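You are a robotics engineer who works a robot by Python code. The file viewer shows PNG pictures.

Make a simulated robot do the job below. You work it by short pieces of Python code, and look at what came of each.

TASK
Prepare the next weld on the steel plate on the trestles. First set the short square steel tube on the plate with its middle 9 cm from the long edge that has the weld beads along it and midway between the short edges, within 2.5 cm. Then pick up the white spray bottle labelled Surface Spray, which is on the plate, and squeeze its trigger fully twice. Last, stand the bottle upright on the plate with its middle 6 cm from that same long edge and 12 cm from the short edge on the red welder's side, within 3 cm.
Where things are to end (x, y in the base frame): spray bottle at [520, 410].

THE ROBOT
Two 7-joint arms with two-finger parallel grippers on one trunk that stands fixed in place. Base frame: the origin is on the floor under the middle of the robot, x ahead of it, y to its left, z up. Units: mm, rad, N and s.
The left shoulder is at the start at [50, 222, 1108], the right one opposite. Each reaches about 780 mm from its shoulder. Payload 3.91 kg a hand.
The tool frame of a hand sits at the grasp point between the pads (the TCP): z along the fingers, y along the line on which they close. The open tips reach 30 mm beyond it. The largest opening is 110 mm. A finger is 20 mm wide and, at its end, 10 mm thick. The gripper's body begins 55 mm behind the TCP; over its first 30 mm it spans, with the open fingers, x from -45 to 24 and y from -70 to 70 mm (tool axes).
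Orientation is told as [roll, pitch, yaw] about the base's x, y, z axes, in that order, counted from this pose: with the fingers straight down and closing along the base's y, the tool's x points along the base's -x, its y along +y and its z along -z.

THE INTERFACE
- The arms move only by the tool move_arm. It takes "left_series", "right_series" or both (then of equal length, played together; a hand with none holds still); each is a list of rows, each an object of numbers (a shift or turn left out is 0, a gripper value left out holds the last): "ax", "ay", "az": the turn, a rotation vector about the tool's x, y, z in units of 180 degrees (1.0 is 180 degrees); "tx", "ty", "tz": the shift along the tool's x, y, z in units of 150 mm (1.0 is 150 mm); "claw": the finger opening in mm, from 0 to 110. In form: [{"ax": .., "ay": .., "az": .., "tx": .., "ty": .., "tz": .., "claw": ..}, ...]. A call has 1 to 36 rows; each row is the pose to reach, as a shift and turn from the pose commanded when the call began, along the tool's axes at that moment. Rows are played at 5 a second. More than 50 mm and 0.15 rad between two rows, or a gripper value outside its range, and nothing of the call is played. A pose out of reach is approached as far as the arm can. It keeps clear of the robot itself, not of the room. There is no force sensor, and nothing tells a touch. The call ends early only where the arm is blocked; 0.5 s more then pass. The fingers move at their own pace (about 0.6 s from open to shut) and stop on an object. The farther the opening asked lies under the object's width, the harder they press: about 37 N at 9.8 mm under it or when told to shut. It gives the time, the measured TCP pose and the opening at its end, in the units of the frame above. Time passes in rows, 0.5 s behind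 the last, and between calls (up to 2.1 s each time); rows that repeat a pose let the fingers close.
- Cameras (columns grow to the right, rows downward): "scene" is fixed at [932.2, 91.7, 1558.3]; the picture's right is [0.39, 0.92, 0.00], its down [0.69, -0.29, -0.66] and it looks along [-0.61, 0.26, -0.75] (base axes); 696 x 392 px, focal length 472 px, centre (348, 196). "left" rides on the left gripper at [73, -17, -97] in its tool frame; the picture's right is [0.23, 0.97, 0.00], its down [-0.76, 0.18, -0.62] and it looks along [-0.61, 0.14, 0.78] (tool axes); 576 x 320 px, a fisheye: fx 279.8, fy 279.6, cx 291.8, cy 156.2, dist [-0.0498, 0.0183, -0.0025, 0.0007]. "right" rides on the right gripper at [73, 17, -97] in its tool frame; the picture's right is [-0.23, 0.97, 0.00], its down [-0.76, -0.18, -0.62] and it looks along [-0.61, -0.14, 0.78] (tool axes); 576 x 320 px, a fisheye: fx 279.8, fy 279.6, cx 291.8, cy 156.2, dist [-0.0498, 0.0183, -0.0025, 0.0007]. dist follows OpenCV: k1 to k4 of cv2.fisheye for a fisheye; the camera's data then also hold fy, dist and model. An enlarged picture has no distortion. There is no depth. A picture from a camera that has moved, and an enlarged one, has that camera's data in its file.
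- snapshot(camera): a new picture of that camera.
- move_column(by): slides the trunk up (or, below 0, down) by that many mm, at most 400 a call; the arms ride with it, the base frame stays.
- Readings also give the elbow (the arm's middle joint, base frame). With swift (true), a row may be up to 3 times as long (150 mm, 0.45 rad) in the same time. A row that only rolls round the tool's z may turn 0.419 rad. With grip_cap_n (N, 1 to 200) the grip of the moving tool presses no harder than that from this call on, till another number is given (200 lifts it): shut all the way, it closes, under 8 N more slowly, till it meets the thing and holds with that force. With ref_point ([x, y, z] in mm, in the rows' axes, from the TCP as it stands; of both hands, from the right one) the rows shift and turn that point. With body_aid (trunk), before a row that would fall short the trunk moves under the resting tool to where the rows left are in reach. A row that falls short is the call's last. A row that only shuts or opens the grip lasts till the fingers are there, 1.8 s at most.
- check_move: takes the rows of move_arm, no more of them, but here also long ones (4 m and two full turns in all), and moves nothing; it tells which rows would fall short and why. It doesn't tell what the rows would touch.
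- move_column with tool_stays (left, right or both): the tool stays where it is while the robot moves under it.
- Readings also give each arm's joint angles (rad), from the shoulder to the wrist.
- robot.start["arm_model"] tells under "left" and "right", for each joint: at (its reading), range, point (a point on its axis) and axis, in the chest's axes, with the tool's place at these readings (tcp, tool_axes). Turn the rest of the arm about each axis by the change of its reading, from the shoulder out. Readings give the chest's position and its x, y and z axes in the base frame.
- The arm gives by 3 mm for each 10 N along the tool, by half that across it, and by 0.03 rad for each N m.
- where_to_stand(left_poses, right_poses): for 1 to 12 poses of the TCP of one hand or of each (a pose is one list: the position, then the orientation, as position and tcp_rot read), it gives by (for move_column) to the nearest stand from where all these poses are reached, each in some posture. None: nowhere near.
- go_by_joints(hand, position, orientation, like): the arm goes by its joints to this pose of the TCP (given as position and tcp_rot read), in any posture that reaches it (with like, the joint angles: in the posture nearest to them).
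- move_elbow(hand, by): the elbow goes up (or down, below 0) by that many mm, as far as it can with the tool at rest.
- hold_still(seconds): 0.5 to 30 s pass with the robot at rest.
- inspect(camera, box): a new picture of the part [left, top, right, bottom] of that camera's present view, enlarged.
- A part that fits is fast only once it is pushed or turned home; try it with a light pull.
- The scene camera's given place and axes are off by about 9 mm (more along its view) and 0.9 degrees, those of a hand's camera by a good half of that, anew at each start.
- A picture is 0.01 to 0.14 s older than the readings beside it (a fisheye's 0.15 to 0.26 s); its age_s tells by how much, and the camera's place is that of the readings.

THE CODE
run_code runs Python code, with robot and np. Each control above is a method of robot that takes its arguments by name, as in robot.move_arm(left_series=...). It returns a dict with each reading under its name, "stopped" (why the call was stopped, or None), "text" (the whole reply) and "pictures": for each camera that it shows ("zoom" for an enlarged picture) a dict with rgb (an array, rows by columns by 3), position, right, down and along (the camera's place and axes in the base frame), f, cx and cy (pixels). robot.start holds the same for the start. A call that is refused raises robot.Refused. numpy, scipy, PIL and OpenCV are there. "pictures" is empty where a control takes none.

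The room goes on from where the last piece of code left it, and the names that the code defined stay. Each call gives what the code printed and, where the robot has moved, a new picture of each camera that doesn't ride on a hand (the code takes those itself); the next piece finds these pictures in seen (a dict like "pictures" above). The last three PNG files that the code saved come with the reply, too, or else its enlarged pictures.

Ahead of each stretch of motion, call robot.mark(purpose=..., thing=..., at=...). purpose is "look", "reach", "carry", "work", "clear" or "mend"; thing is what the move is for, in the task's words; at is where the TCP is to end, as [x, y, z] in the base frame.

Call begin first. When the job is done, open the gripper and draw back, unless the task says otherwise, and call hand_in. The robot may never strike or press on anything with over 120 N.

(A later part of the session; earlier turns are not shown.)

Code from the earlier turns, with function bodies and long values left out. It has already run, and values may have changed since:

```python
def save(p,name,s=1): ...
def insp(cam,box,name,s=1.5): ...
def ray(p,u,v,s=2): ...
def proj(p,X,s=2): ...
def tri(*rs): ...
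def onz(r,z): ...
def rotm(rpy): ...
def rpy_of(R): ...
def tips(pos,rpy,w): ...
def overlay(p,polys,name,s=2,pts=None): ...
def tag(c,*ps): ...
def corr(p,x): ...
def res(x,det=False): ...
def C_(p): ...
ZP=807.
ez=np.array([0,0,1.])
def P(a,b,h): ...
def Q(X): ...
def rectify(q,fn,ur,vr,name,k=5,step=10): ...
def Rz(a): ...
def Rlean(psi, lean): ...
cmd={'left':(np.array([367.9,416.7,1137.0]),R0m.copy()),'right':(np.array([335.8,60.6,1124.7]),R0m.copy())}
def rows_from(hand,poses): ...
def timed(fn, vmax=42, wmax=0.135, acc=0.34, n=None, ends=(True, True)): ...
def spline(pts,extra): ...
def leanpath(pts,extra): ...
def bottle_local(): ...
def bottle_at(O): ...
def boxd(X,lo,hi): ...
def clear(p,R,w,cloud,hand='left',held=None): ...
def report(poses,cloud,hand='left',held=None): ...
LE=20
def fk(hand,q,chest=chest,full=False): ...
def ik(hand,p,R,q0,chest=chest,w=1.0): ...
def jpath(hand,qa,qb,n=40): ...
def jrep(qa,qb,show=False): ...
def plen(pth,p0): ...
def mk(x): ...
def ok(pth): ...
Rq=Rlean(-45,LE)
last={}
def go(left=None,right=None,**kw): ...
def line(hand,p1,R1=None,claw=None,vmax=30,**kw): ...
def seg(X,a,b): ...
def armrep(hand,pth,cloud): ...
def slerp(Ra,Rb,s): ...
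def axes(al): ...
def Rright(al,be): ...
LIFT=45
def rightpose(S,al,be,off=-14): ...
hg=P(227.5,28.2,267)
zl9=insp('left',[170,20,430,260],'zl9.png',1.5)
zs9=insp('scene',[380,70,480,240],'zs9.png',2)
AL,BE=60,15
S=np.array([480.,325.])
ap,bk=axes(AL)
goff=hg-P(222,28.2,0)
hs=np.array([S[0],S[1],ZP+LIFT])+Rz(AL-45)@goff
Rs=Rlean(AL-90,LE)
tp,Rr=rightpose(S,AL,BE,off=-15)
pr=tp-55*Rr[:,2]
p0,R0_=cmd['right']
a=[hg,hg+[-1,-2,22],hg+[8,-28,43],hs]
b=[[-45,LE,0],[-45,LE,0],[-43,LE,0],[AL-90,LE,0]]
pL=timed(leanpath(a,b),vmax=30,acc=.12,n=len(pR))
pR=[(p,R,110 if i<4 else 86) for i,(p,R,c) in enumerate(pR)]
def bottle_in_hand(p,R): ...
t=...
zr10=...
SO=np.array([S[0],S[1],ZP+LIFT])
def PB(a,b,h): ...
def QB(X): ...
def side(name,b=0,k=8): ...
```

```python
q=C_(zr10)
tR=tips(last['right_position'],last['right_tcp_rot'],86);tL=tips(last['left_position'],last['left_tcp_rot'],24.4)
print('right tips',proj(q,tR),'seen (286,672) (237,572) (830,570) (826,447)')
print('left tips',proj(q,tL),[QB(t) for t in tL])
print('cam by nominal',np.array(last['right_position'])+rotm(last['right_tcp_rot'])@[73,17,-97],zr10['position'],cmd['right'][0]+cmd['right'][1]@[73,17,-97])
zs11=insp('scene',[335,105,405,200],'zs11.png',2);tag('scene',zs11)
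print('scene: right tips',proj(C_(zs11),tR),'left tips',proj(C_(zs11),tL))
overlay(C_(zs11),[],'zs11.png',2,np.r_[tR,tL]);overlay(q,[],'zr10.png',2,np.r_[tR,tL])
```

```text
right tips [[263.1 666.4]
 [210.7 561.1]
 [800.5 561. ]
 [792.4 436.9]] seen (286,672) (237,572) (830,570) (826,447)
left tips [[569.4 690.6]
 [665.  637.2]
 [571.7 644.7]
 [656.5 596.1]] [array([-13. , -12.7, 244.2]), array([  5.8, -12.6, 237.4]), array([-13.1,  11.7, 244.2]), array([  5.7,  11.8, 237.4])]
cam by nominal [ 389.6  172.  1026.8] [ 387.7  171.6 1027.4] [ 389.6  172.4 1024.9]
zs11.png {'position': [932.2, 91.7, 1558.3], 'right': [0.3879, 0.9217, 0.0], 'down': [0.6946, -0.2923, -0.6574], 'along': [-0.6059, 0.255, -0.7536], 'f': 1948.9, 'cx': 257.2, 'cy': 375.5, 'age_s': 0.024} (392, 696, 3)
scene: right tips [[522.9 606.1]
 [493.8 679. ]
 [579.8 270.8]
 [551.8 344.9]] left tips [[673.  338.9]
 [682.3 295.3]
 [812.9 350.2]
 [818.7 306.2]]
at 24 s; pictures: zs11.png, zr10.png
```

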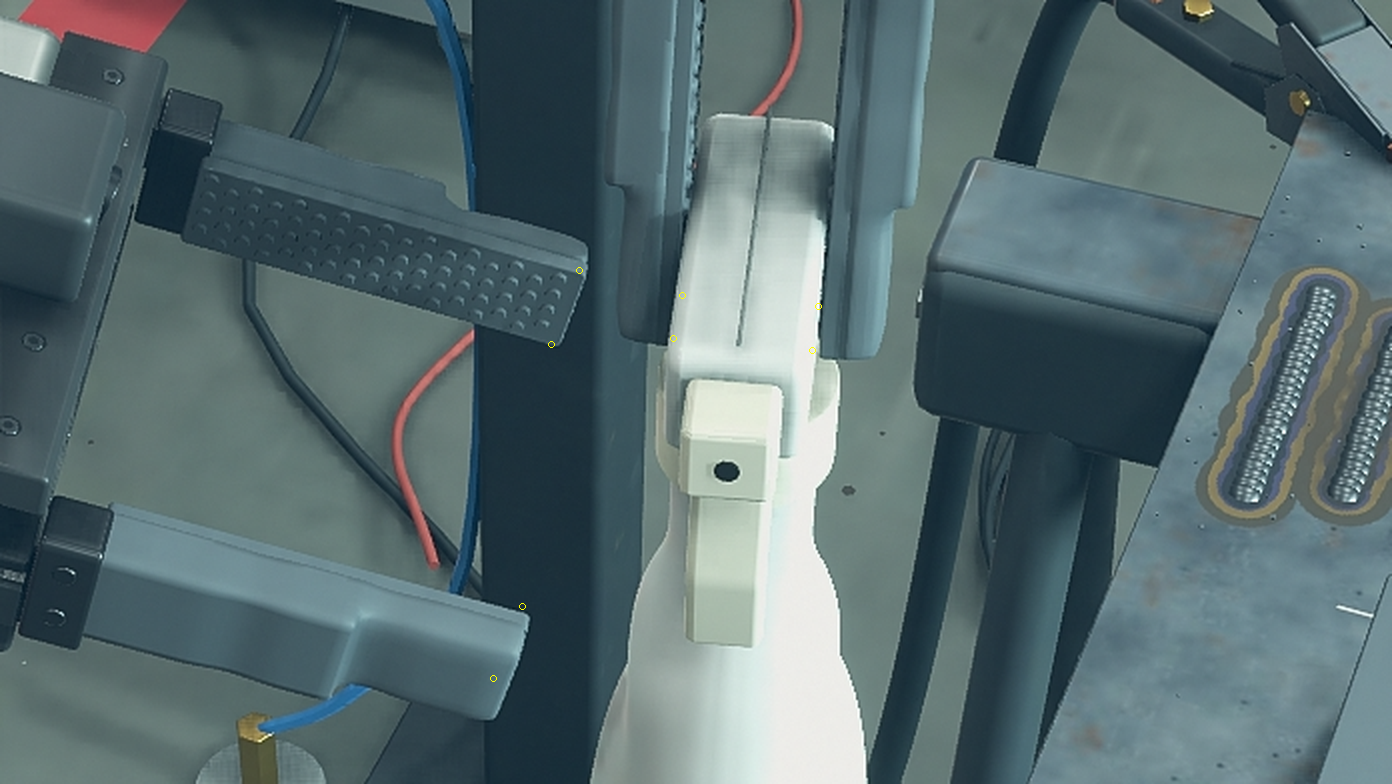

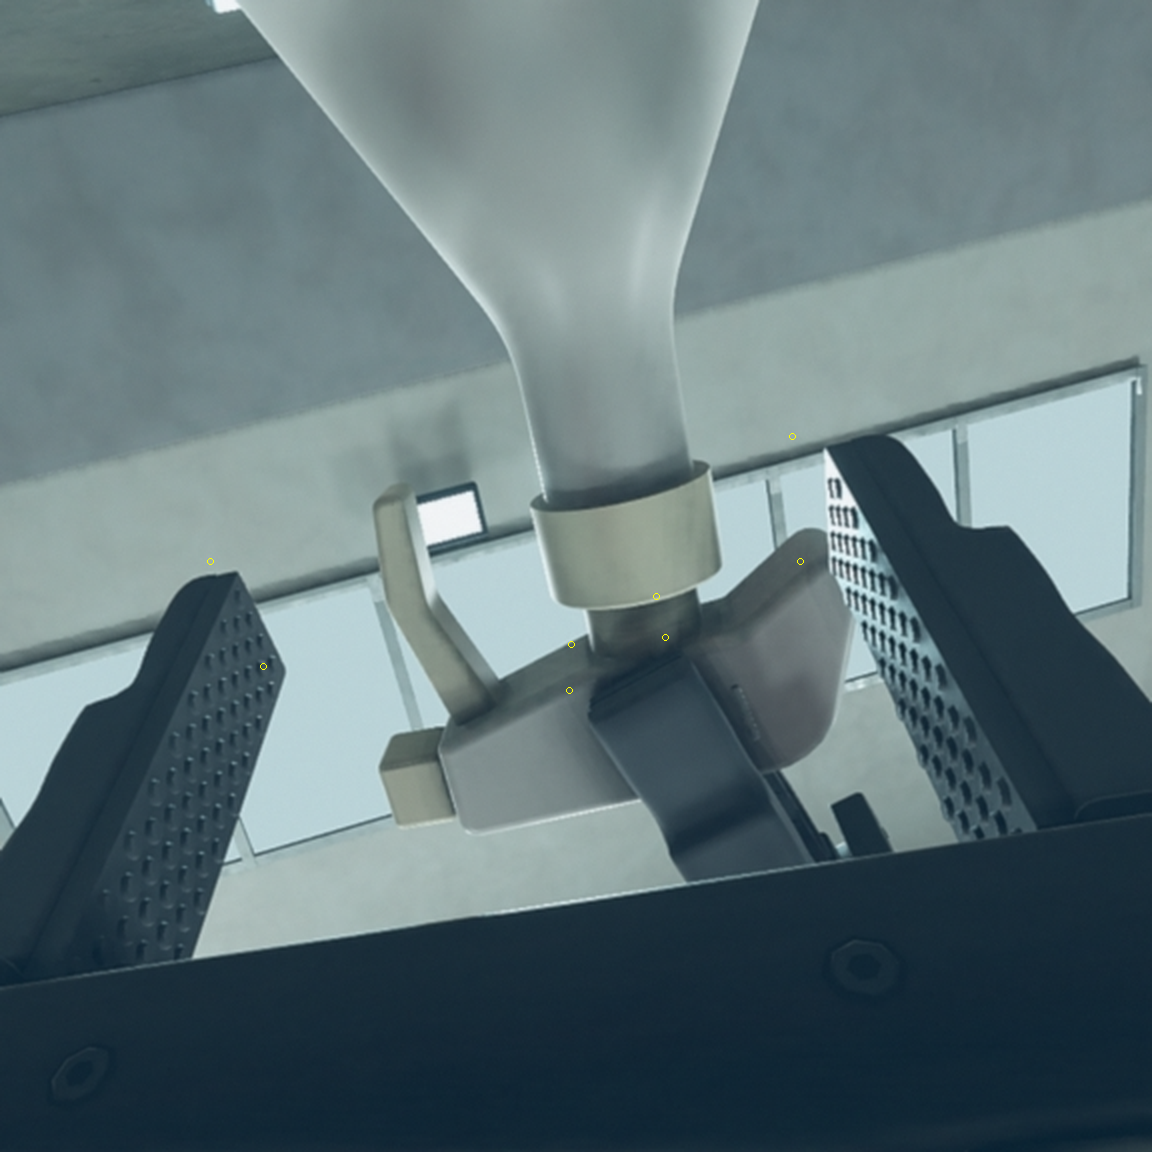

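```python
HP=204.
def pin(a): return PB(a,0,HP)-12*Rr[:,2]
robot.mark(purpose='reach',thing="spray bottle's trigger",at=pin(-15).tolist())
pth=line('right',pin(-15),Rr,78,vmax=22)
print(len(pth),robot.check_move(right_series=rows_from('right',pth))['text'])
r=go(right=pth)
zr12=insp('right',[170,0,430,260],'zr12.png',2);tag('right',zr12)
zs12=insp('scene',[335,105,405,200],'zs12.png',2);tag('scene',zs12)
im,zz1=side('side1.png',0)
```

```text
6 every row is in reach
right aim [ 487.2  307.5 1059.1] err [-0.7 -0.7  0.3] rot err deg [-0.1  0.  -0.2]
time_s: 25.9
left_position: [474.1, 328.0, 1121.0]
left_tcp_rot: [-0.002, -0.352, -0.524]
left_gripper_width: 24.4
left_joint angles: [2.03, 1.1, -1.538, 1.59, 1.798, -1.655, 0.017]
left_elbow: [184.5, 476.2, 1178.2]
right_position: [486.5, 306.8, 1059.4]
right_tcp_rot: [-0.003, -1.307, 1.047]
right_gripper_width: 78.1
right_joint angles: [1.676, -0.234, -1.688, 1.204, -2.541, 0.41, -1.957]
right_elbow: [334.7, -135.3, 1135.7]
right joints allow a turn about the tool's z of: [2.094, -1.745]
trunk travel left (down, up): [-349.0, 133.0]
chest position: [0.7, 0.0, 1104.7]
chest axes: [[1.0, 0.0, -0.0006], [0.0, 1.0, -0.0004], [0.0006, 0.0004, 1.0]]
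zr12.png {'position': [414.7, 216.2, 1012.8], 'right': [-0.8131, 0.539, 0.2199], 'down': [-0.0484, -0.4392, 0.8971], 'along': [0.5801, 0.7188, 0.3831], 'f': 489.5, 'cx': 265.6, 'cy': 356.4, 'age_s': 0.193} (576, 576, 3)
zs12.png {'position': [932.2, 91.7, 1558.3], 'right': [0.3879, 0.9217, 0.0], 'down': [0.6946, -0.2923, -0.6574], 'along': [-0.6059, 0.255, -0.7536], 'f': 1948.9, 'cx': 257.2, 'cy': 375.5, 'age_s': 0.015} (392, 696, 3)
at 26 s; pictures: scene, zr12.png, zs12.png, side1.png
```

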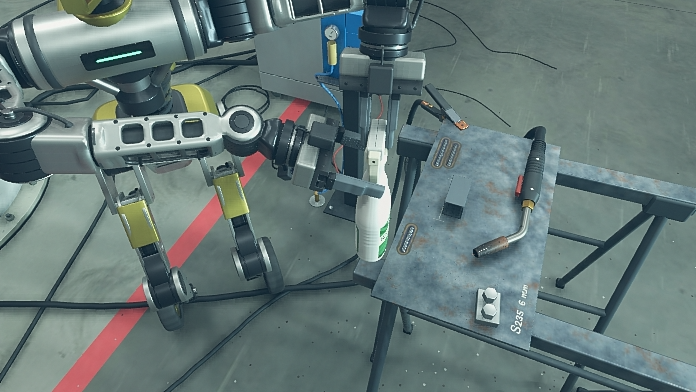

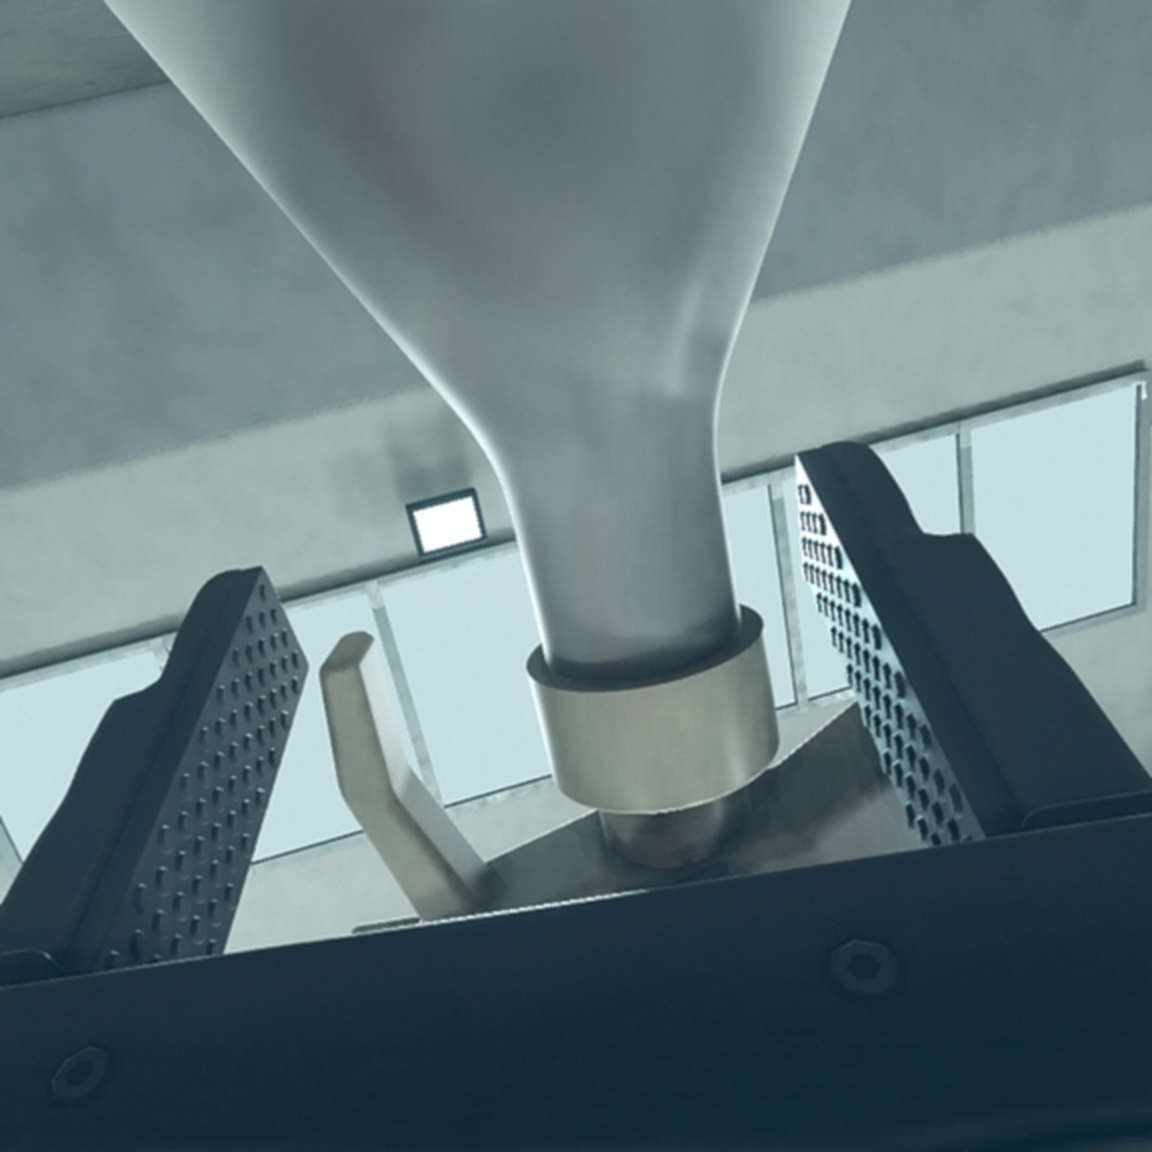

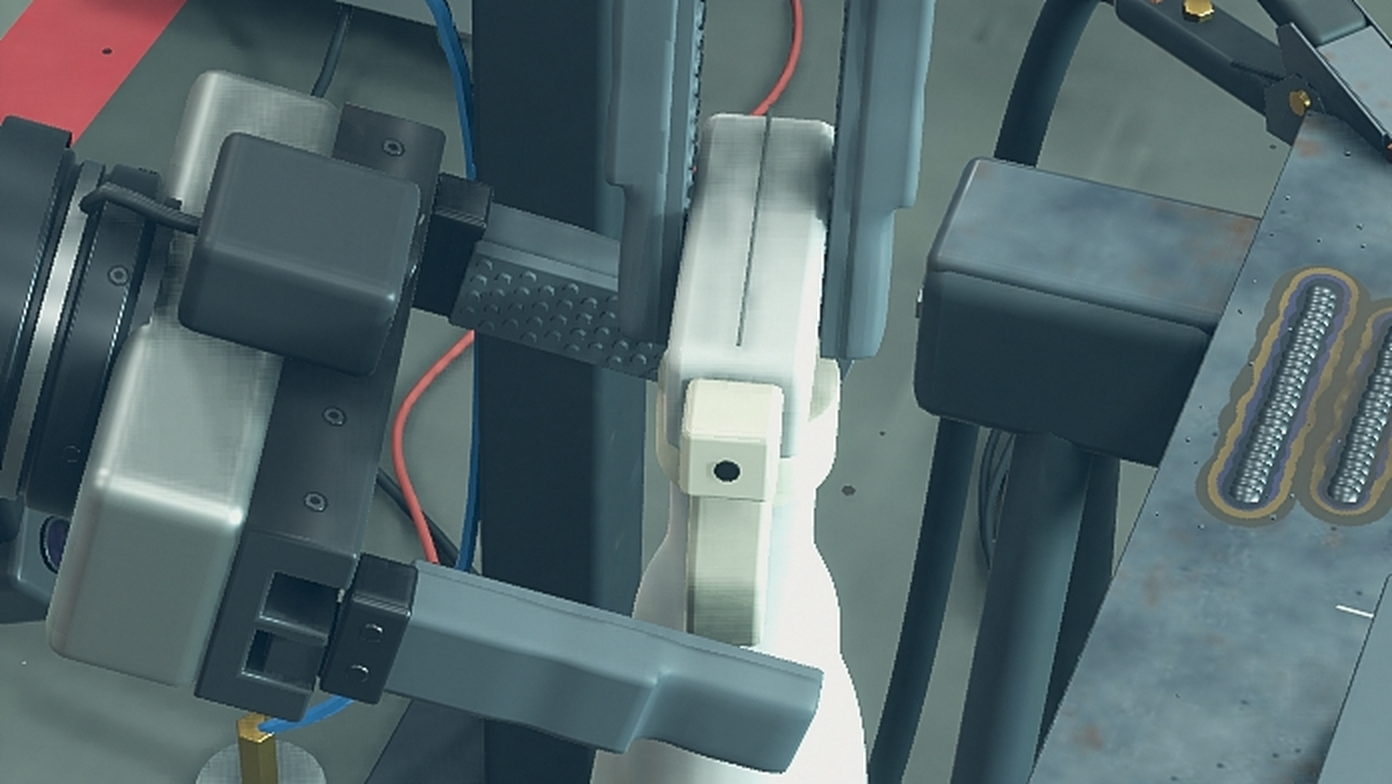

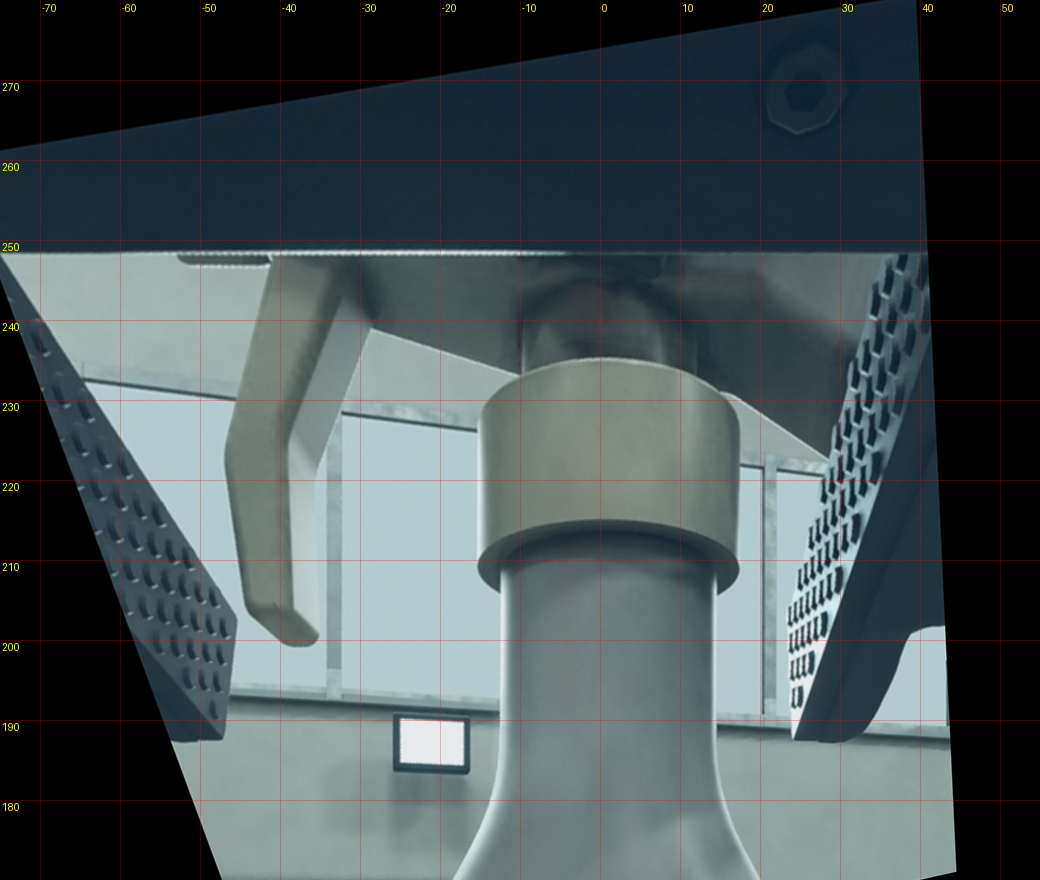

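```python
HP=205.5;AR=15.6
def sq(wl,w): return (pin(AR-wl/2),Rr,w)
robot.mark(purpose='work',thing="spray bottle's trigger",at=pin(AR-23).tolist())
pth=[sq(61.5,66),sq(58,60),sq(52,54),sq(47,48),sq(46,42),sq(46,0)]
r=go(right=pth)
zr13=insp('right',[170,0,430,260],'zr13.png',1.5);tag('right',zr13)
zl13=insp('left',[170,20,430,260],'zl13.png',1.5);tag('left',zl13)
im,zz2=side('side2.png',0)
```

```text
right aim [ 480.6  311.3 1060.6] err [ 2.2 -2.5 -1.1] rot err deg [0.3 0.5 0.1]
time_s: 27.5
left_position: [475.6, 329.6, 1122.2]
left_tcp_rot: [-0.002, -0.358, -0.526]
left_gripper_width: 24.4
left_joint angles: [2.032, 1.105, -1.534, 1.592, 1.801, -1.653, 0.014]
left_elbow: [184.2, 480.5, 1173.5]
right_position: [482.8, 308.8, 1059.5]
right_tcp_rot: [0.042, -1.309, 1.009]
right_gripper_width: 50.5
right_joint angles: [1.672, -0.237, -1.677, 1.213, -2.548, 0.421, -1.948]
right_elbow: [331.9, -133.1, 1132.7]
right joints allow a turn about the tool's z of: [2.094, -1.745]
trunk travel left (down, up): [-349.0, 133.0]
chest position: [0.7, 0.0, 1104.7]
chest axes: [[1.0, 0.0, -0.0006], [0.0, 1.0, -0.0004], [0.0006, 0.0004, 1.0]]
zr13.png {'position': [410.5, 219.5, 1016.0], 'right': [-0.812, 0.5369, 0.2289], 'down': [-0.0421, -0.4451, 0.8945], 'along': [0.5822, 0.7167, 0.384], 'f': 489.5, 'cx': 265.6, 'cy': 356.4, 'age_s': 0.219} (576, 576, 3)
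zl13.png {'position': [377.6, 367.2, 1187.4], 'right': [0.3082, 0.9478, -0.082], 'down': [0.5195, -0.0955, 0.8492], 'along': [0.797, -0.3044, -0.5218], 'f': 508.3, 'cx': 265.7, 'cy': 329.7, 'age_s': 0.194} (576, 576, 3)
at 28 s; pictures: scene, zr13.png, zl13.png, side2.png
```

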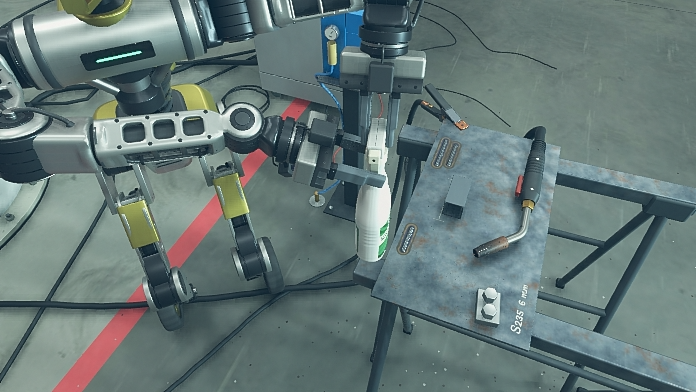

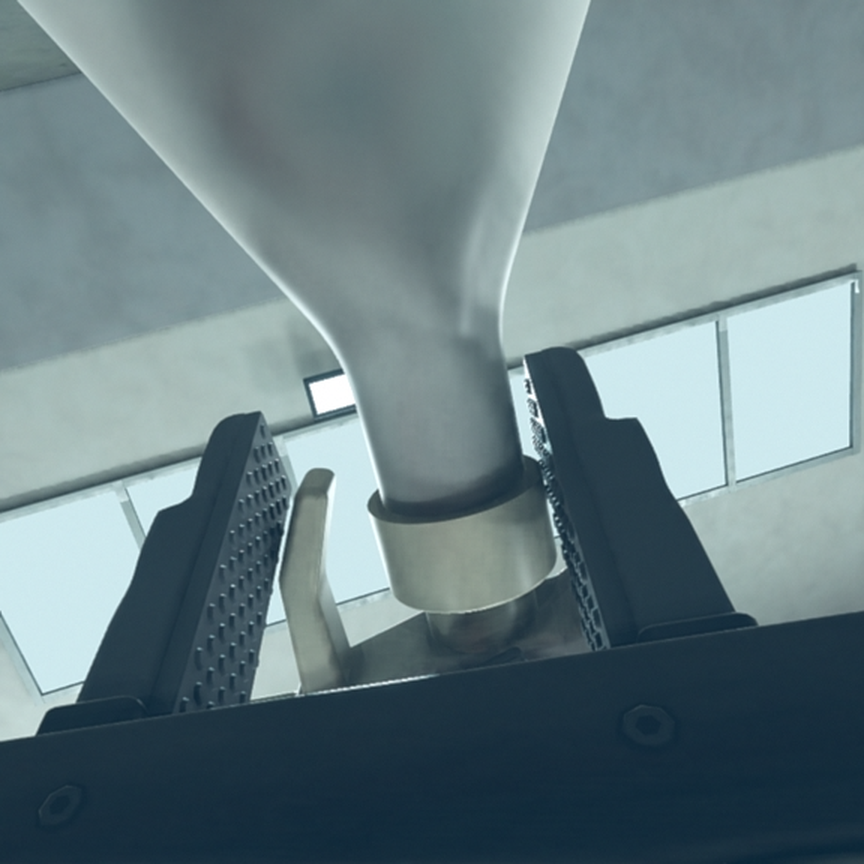

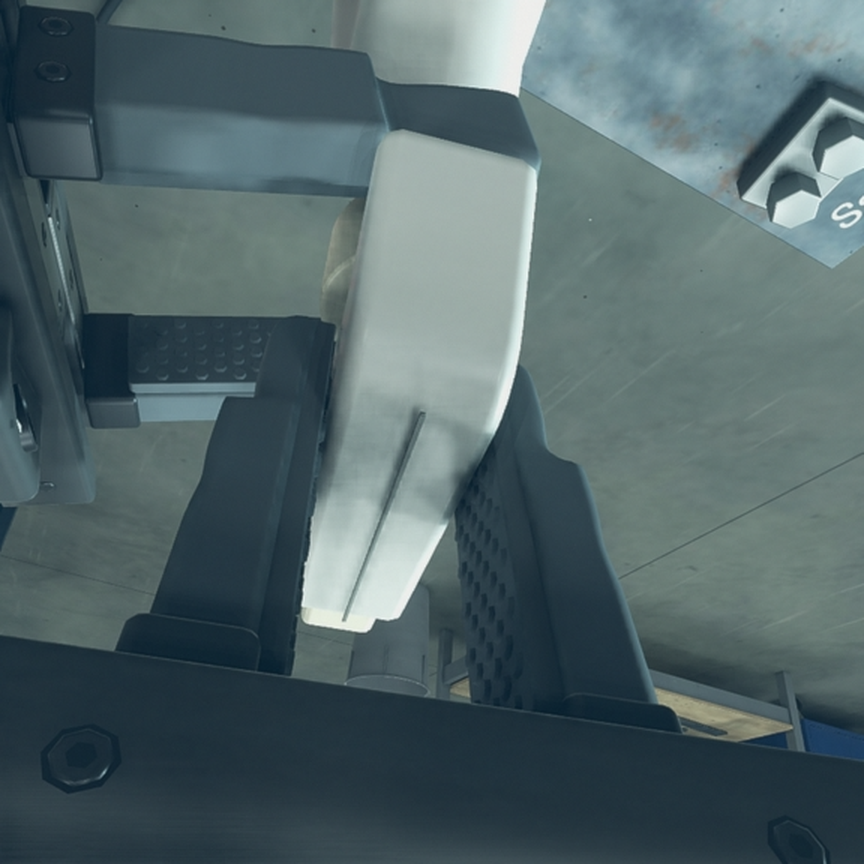

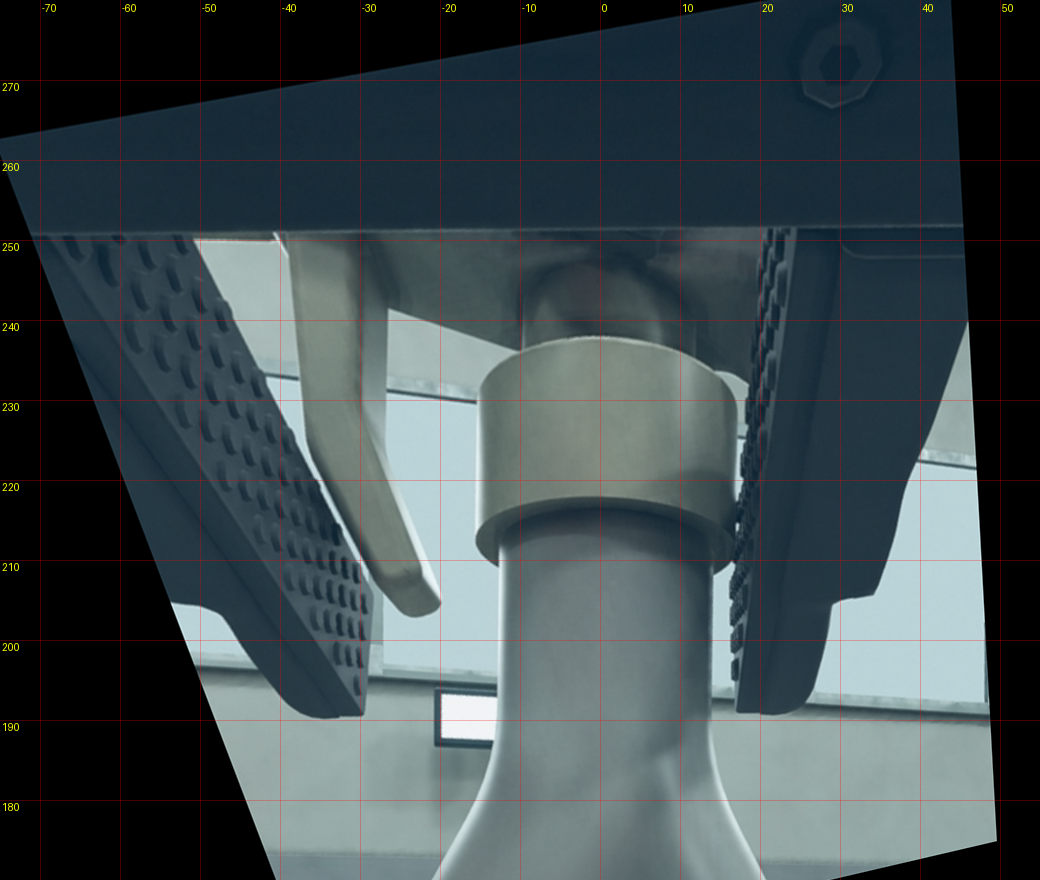

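```python
r=go(right=[sq(51.5,45.5),sq(51.5,45.5)])
zr14=insp('right',[170,0,430,260],'zr14.png',1.5);tag('right',zr14)
im,zz3=side('side3.png',0)
```

```text
right aim [ 483.   309.9 1060.6] err [ 0.6 -2.4  0.5] rot err deg [0.4 0.4 0.2]
time_s: 28.1
left_position: [476.3, 328.4, 1121.5]
left_tcp_rot: [-0.002, -0.361, -0.525]
left_gripper_width: 24.4
left_joint angles: [2.032, 1.105, -1.534, 1.592, 1.798, -1.649, 0.016]
left_elbow: [184.0, 477.2, 1173.7]
right_position: [483.6, 307.5, 1061.1]
right_tcp_rot: [0.039, -1.311, 1.013]
right_gripper_width: 50.8
right_joint angles: [1.672, -0.237, -1.679, 1.21, -2.546, 0.414, -1.95]
right_elbow: [331.9, -133.1, 1132.7]
right joints allow a turn about the tool's z of: [2.094, -1.745]
trunk travel left (down, up): [-349.0, 133.0]
chest position: [0.7, 0.0, 1104.7]
chest axes: [[1.0, 0.0, -0.0006], [0.0, 1.0, -0.0004], [0.0006, 0.0004, 1.0]]
zr14.png {'position': [411.3, 217.9, 1015.9], 'right': [-0.8148, 0.5322, 0.23], 'down': [-0.0389, -0.4459, 0.8943], 'along': [0.5784, 0.7197, 0.384], 'f': 489.5, 'cx': 265.6, 'cy': 356.4, 'age_s': 0.216} (576, 576, 3)
at 28 s; pictures: scene, zr14.png, side3.png
```

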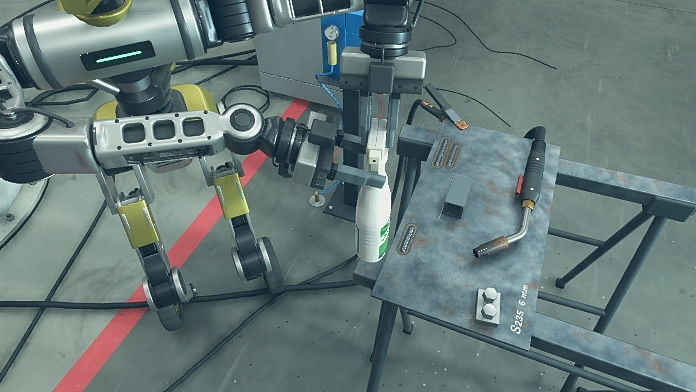

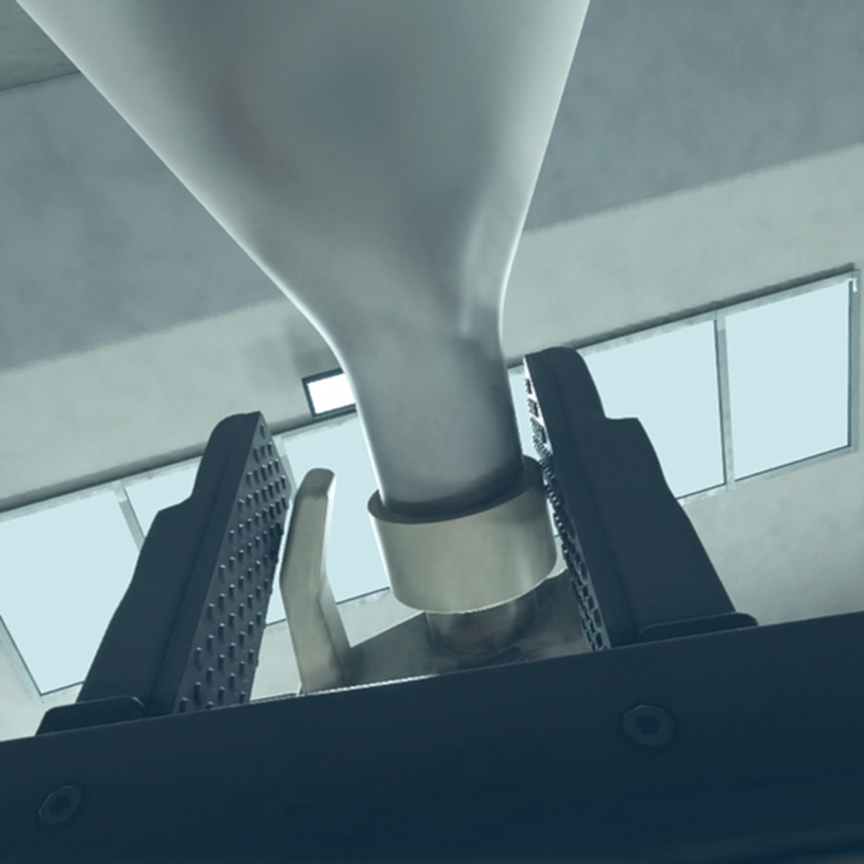

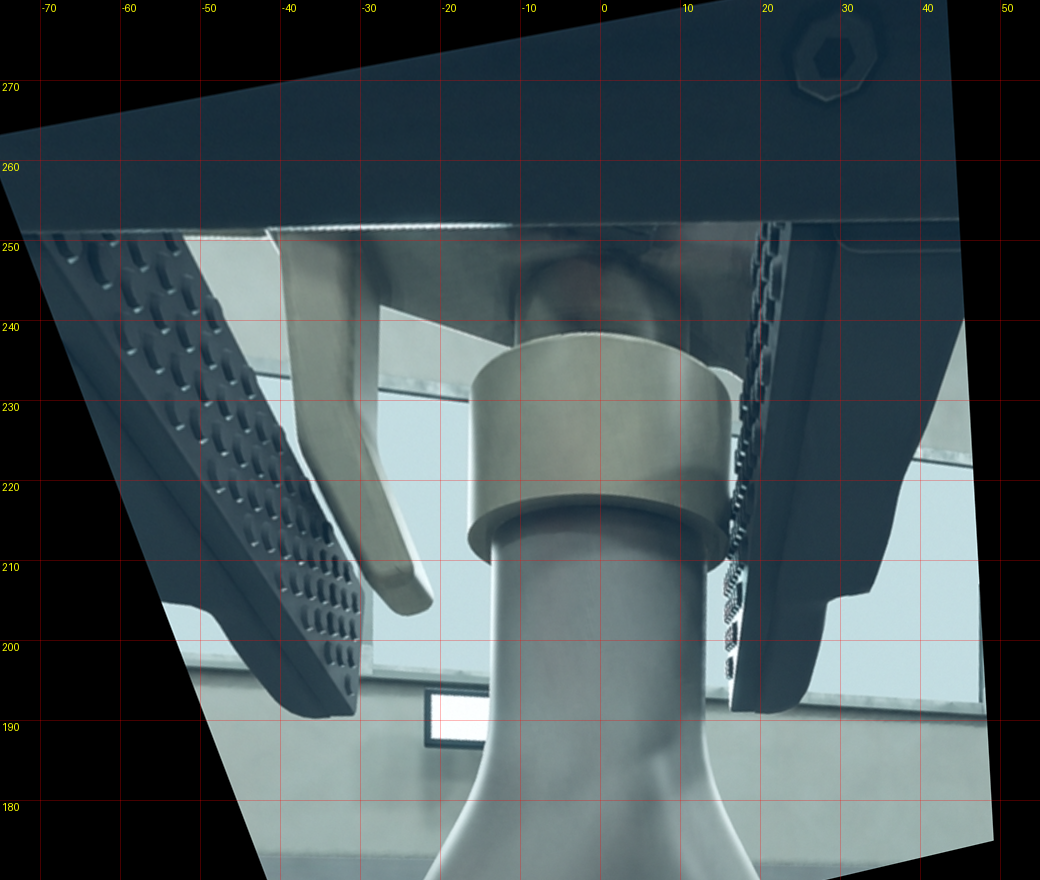

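```python
AR=14.8;HP=204.5
r=go(right=[sq(58,52),sq(62,59),sq(62,68)])
zr15=insp('right',[170,0,430,260],'zr15.png',1.5);tag('right',zr15)
im,zz4=side('side4.png',0)
```

```text
right aim [ 488.2  306.9 1059.6] err [-0.5 -2.2 -0.3] rot err deg [-0.1  0.1  0.3]
time_s: 29.0
left_position: [475.4, 327.9, 1119.9]
left_tcp_rot: [-0.004, -0.348, -0.525]
left_gripper_width: 24.4
left_joint angles: [2.028, 1.1, -1.538, 1.59, 1.798, -1.655, 0.017]
left_elbow: [186.3, 478.0, 1171.6]
right_position: [487.7, 304.7, 1059.3]
right_tcp_rot: [0.0, -1.306, 1.052]
right_gripper_width: 68.1
right_joint angles: [1.682, -0.232, -1.693, 1.197, -2.527, 0.396, -1.963]
right_elbow: [337.0, -135.7, 1133.4]
right joints allow a turn about the tool's z of: [2.094, -1.745]
trunk travel left (down, up): [-349.0, 133.0]
chest position: [0.8, 0.0, 1104.7]
chest axes: [[1.0, 0.0, -0.0007], [0.0, 1.0, -0.0004], [0.0007, 0.0004, 1.0]]
zr15.png {'position': [417.2, 215.0, 1015.4], 'right': [-0.8164, 0.5335, 0.2212], 'down': [-0.0444, -0.4399, 0.897], 'along': [0.5758, 0.7224, 0.3827], 'f': 489.5, 'cx': 265.6, 'cy': 356.4, 'age_s': 0.212} (576, 576, 3)
at 29 s; pictures: scene, zr15.png, side4.png
```

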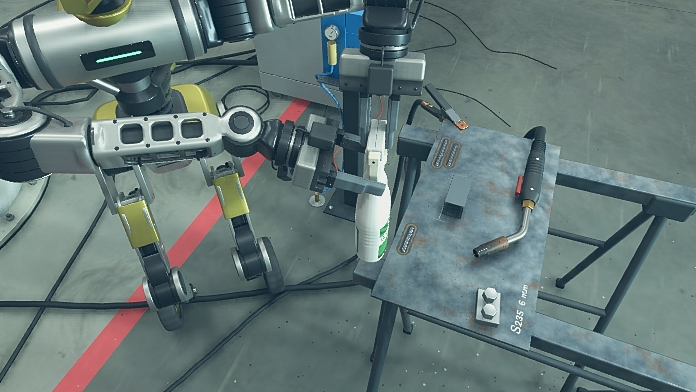

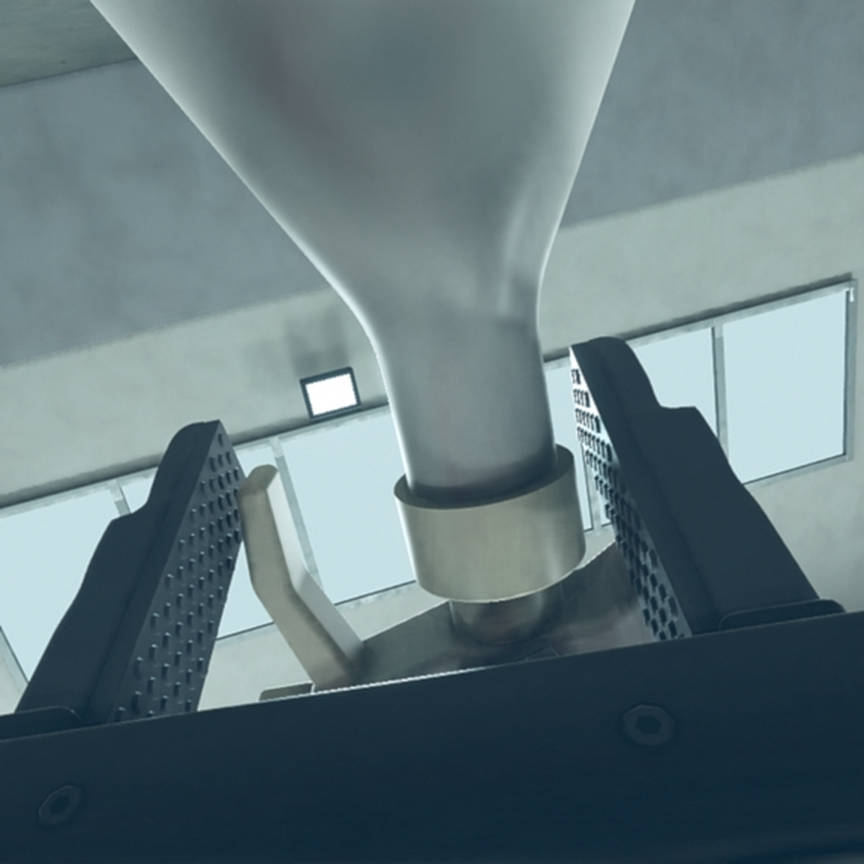

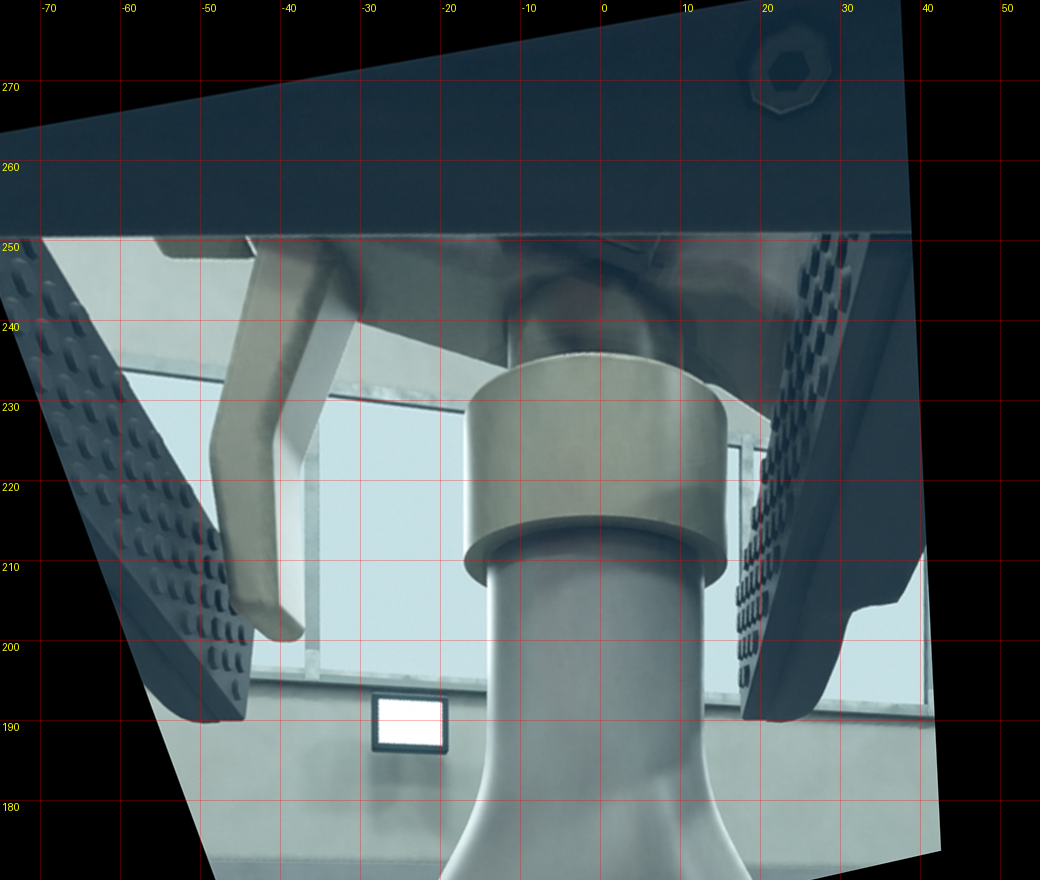

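```python
HP=204
robot.mark(purpose='work',thing="spray bottle's trigger",at=pin(AR-25).tolist())
r=go(right=[sq(57,60),sq(52,53),sq(50,46),sq(50,0)])
zr16=insp('right',[170,0,430,260],'zr16.png',1.5);tag('right',zr16)
im,zz5=side('side5.png',0)
```

```text
right aim [ 483.   309.9 1059.1] err [ 0.2 -2.2 -0.7] rot err deg [0.5 0.6 0.3]
time_s: 30.4
left_position: [475.3, 328.0, 1120.4]
left_tcp_rot: [-0.002, -0.357, -0.524]
left_gripper_width: 24.4
left_joint angles: [2.028, 1.105, -1.536, 1.595, 1.796, -1.648, 0.021]
left_elbow: [185.2, 477.3, 1171.7]
right_position: [483.2, 307.7, 1058.4]
right_tcp_rot: [0.056, -1.311, 0.998]
right_gripper_width: 50.5
right_joint angles: [1.669, -0.237, -1.681, 1.206, -2.543, 0.405, -1.951]
right_elbow: [331.3, -129.6, 1129.3]
right joints allow a turn about the tool's z of: [2.094, -1.745]
trunk travel left (down, up): [-349.0, 133.0]
chest position: [0.7, 0.0, 1104.7]
chest axes: [[1.0, 0.0, -0.0006], [0.0, 1.0, -0.0004], [0.0006, 0.0004, 1.0]]
zr16.png {'position': [412.4, 218.5, 1015.1], 'right': [-0.8155, 0.5288, 0.2349], 'down': [-0.0345, -0.4497, 0.8925], 'along': [0.5777, 0.7197, 0.3851], 'f': 489.5, 'cx': 265.6, 'cy': 356.4, 'age_s': 0.189} (576, 576, 3)
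at 30 s; pictures: scene, zr16.png, side5.png
```

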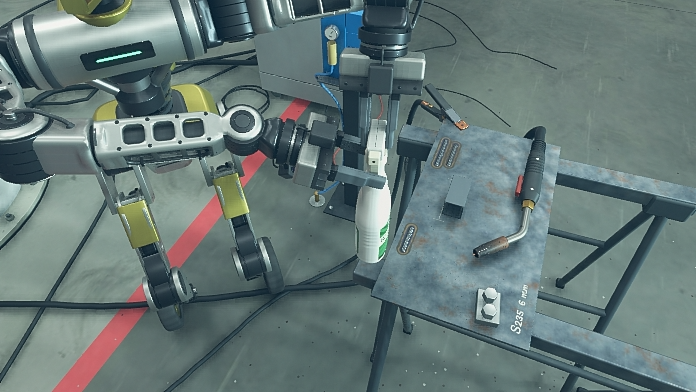

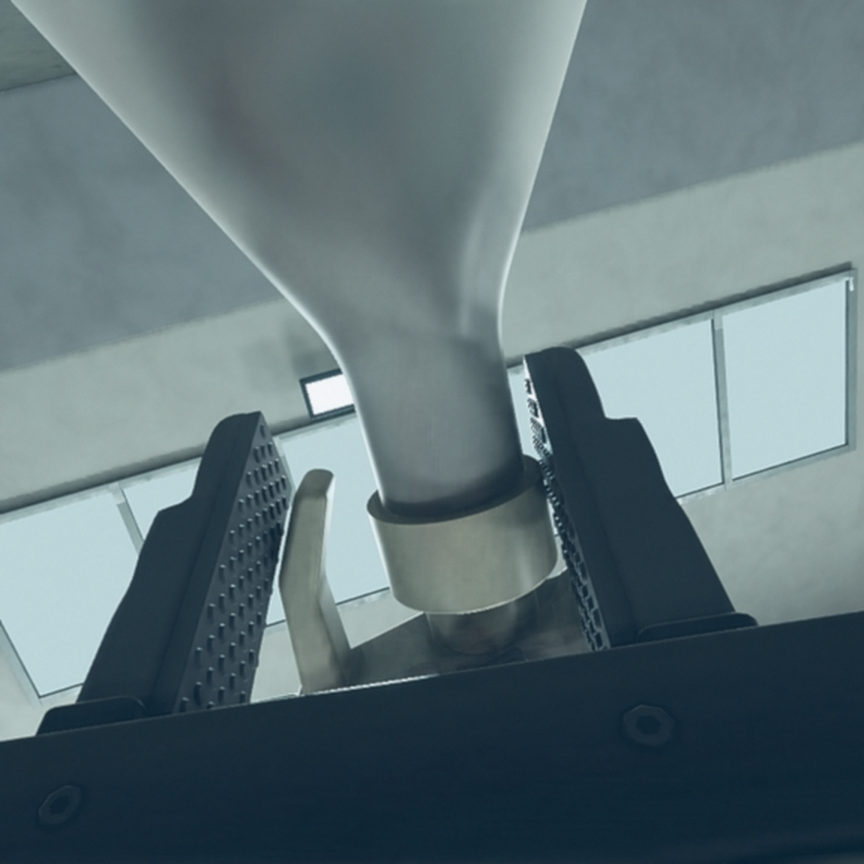

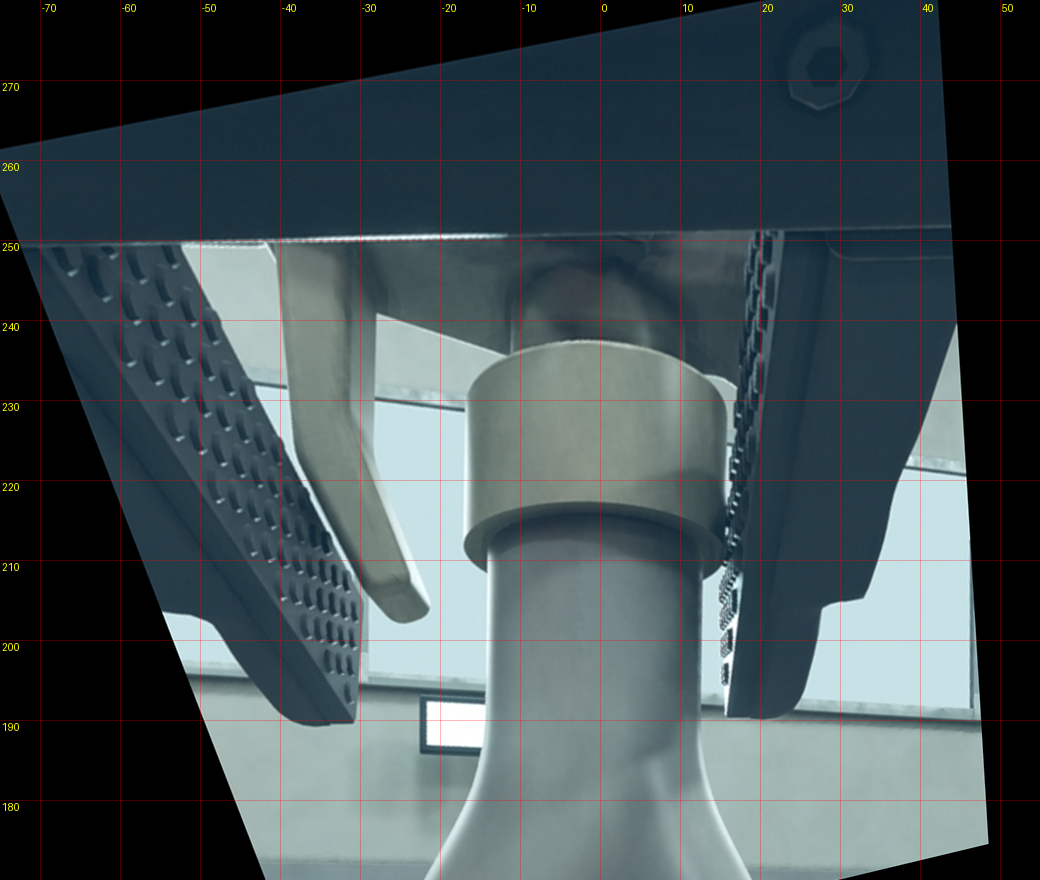

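```python
foot=np.array([519.,413.,ZP]);hf=foot+goff+[0,0,-0.8];print(Q(foot),hf)
rel=[sq(55,50),sq(60,57),sq(62,66),sq(62,80)]
pstart=rel[-1][0];pend=pstart-130*Rr[:,2]
a=[hs,hs+22*ap,hf+[-4,-10,38],hf+[0,0,14],hf];b=[[AL-90,LE,0],[AL-91,LE,0],[-43,LE,0],[-45,LE,0],[-45,LE,0]]
pL=timed(leanpath(a,b),vmax=24,acc=.16)
pRb=timed(lambda s:(pstart+(pend-pstart)*s,Rr,80),vmax=32,acc=.34)
pL=[(hs,Rs,0)]*(len(rel)+1)+pL;pR=rel+pRb;pR+= [pR[-1]]*(len(pL)-len(pR))
print(len(pL),[round(min(clear(p,R,c,bottle_in_hand(l[0],l[1]),'right').values())) for (p,R,c),l in zip(pR,pL)])
print([np.round(Q(l[0])-Q(hf)).tolist() for l in pL[5:]])
t=robot.check_move(left_series=rows_from('left',pL),right_series=rows_from('right',pR))['text'];print(t)
if 'fall short' not in t:
    robot.mark(purpose='carry',thing='white spray bottle',at=hf.tolist())
    r=go(left=pL,right=pR)
    zl17=insp('left',[170,20,430,260],'zl17.png',1.5);tag('left',zl17)
    zr17=insp('right',[120,0,460,260],'zr17.png',1.5);tag('right',zr17)
    zs17=insp('scene',[370,100,490,300],'zs17.png',2);tag('scene',zs17)
```

```text
[117.9  59.    0. ] [ 515.1  416.9 1073.2]
17 [0, 0, 0, 7, 7, 7, 17, 47, 82, 118, 146, 165, 173, 176, 177, 177, 177]
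[[-34.0, -89.0, 46.0], [-33.0, -84.0, 46.0], [-31.0, -76.0, 46.0], [-27.0, -64.0, 46.0], [-21.0, -49.0, 45.0], [-13.0, -31.0, 43.0], [-6.0, -13.0, 39.0], [-1.0, -3.0, 28.0], [-0.0, -0.0, 16.0], [0.0, 0.0, 7.0], [0.0, 0.0, 2.0], [0.0, 0.0, 0.0]]
every row is in reach
left aim [ 515.1  416.9 1073.2] err [-1.3 -0.4  1.4] rot err deg [ 0.1 -0.   0. ]
right aim [ 425.4  198.1 1092.8] err [-1.4 -0.8  1.1] rot err deg [ 0.2  0.1 -0.1]
time_s: 34.6
left_position: [513.8, 416.5, 1074.6]
left_tcp_rot: [0.002, -0.348, -0.786]
left_gripper_width: 24.4
left_joint angles: [1.874, 1.094, -1.524, 1.218, 1.801, -1.635, -0.613]
left_elbow: [196.1, 479.0, 1156.8]
right_position: [424.0, 197.3, 1093.9]
right_tcp_rot: [0.012, -1.312, 1.034]
right_gripper_width: 80.0
right_joint angles: [1.731, 0.166, -1.607, 1.847, -2.632, 0.651, -1.827]
right_elbow: [343.4, -249.6, 1152.8]
left joints allow a turn about the tool's z of: [2.269, -3.665]
right joints allow a turn about the tool's z of: [3.316, -1.745]
trunk travel left (down, up): [-349.0, 133.0]
chest position: [1.9, 1.5, 1108.0]
chest axes: [[1.0, 0.0, -0.0007], [0.0, 1.0, -0.0006], [0.0007, 0.0006, 1.0]]
zl17.png {'position': [431.9, 476.7, 1140.6], 'right': [0.5379, 0.8395, -0.0764], 'down': [0.4809, -0.2312, 0.8458], 'along': [0.6924, -0.4916, -0.5281], 'f': 508.3, 'cx': 265.7, 'cy': 329.7, 'age_s': 0.195} (576, 576, 3)
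zr17.png {'position': [353.1, 106.9, 1049.2], 'right': [-0.8133, 0.5375, 0.2229], 'down': [-0.0491, -0.4451, 0.8942], 'along': [0.5798, 0.7163, 0.3883], 'f': 344.9, 'cx': 292.2, 'cy': 340.4, 'age_s': 0.22} (576, 576, 3)
zs17.png {'position': [932.2, 91.7, 1558.3], 'right': [0.3879, 0.9217, 0.0], 'down': [0.6946, -0.2923, -0.6574], 'along': [-0.6059, 0.255, -0.7536], 'f': 925.7, 'cx': 187.3, 'cy': 188.2, 'age_s': 0.043} (392, 696, 3)
at 35 s; pictures: scene, zl17.png, zr17.png, zs17.png
```

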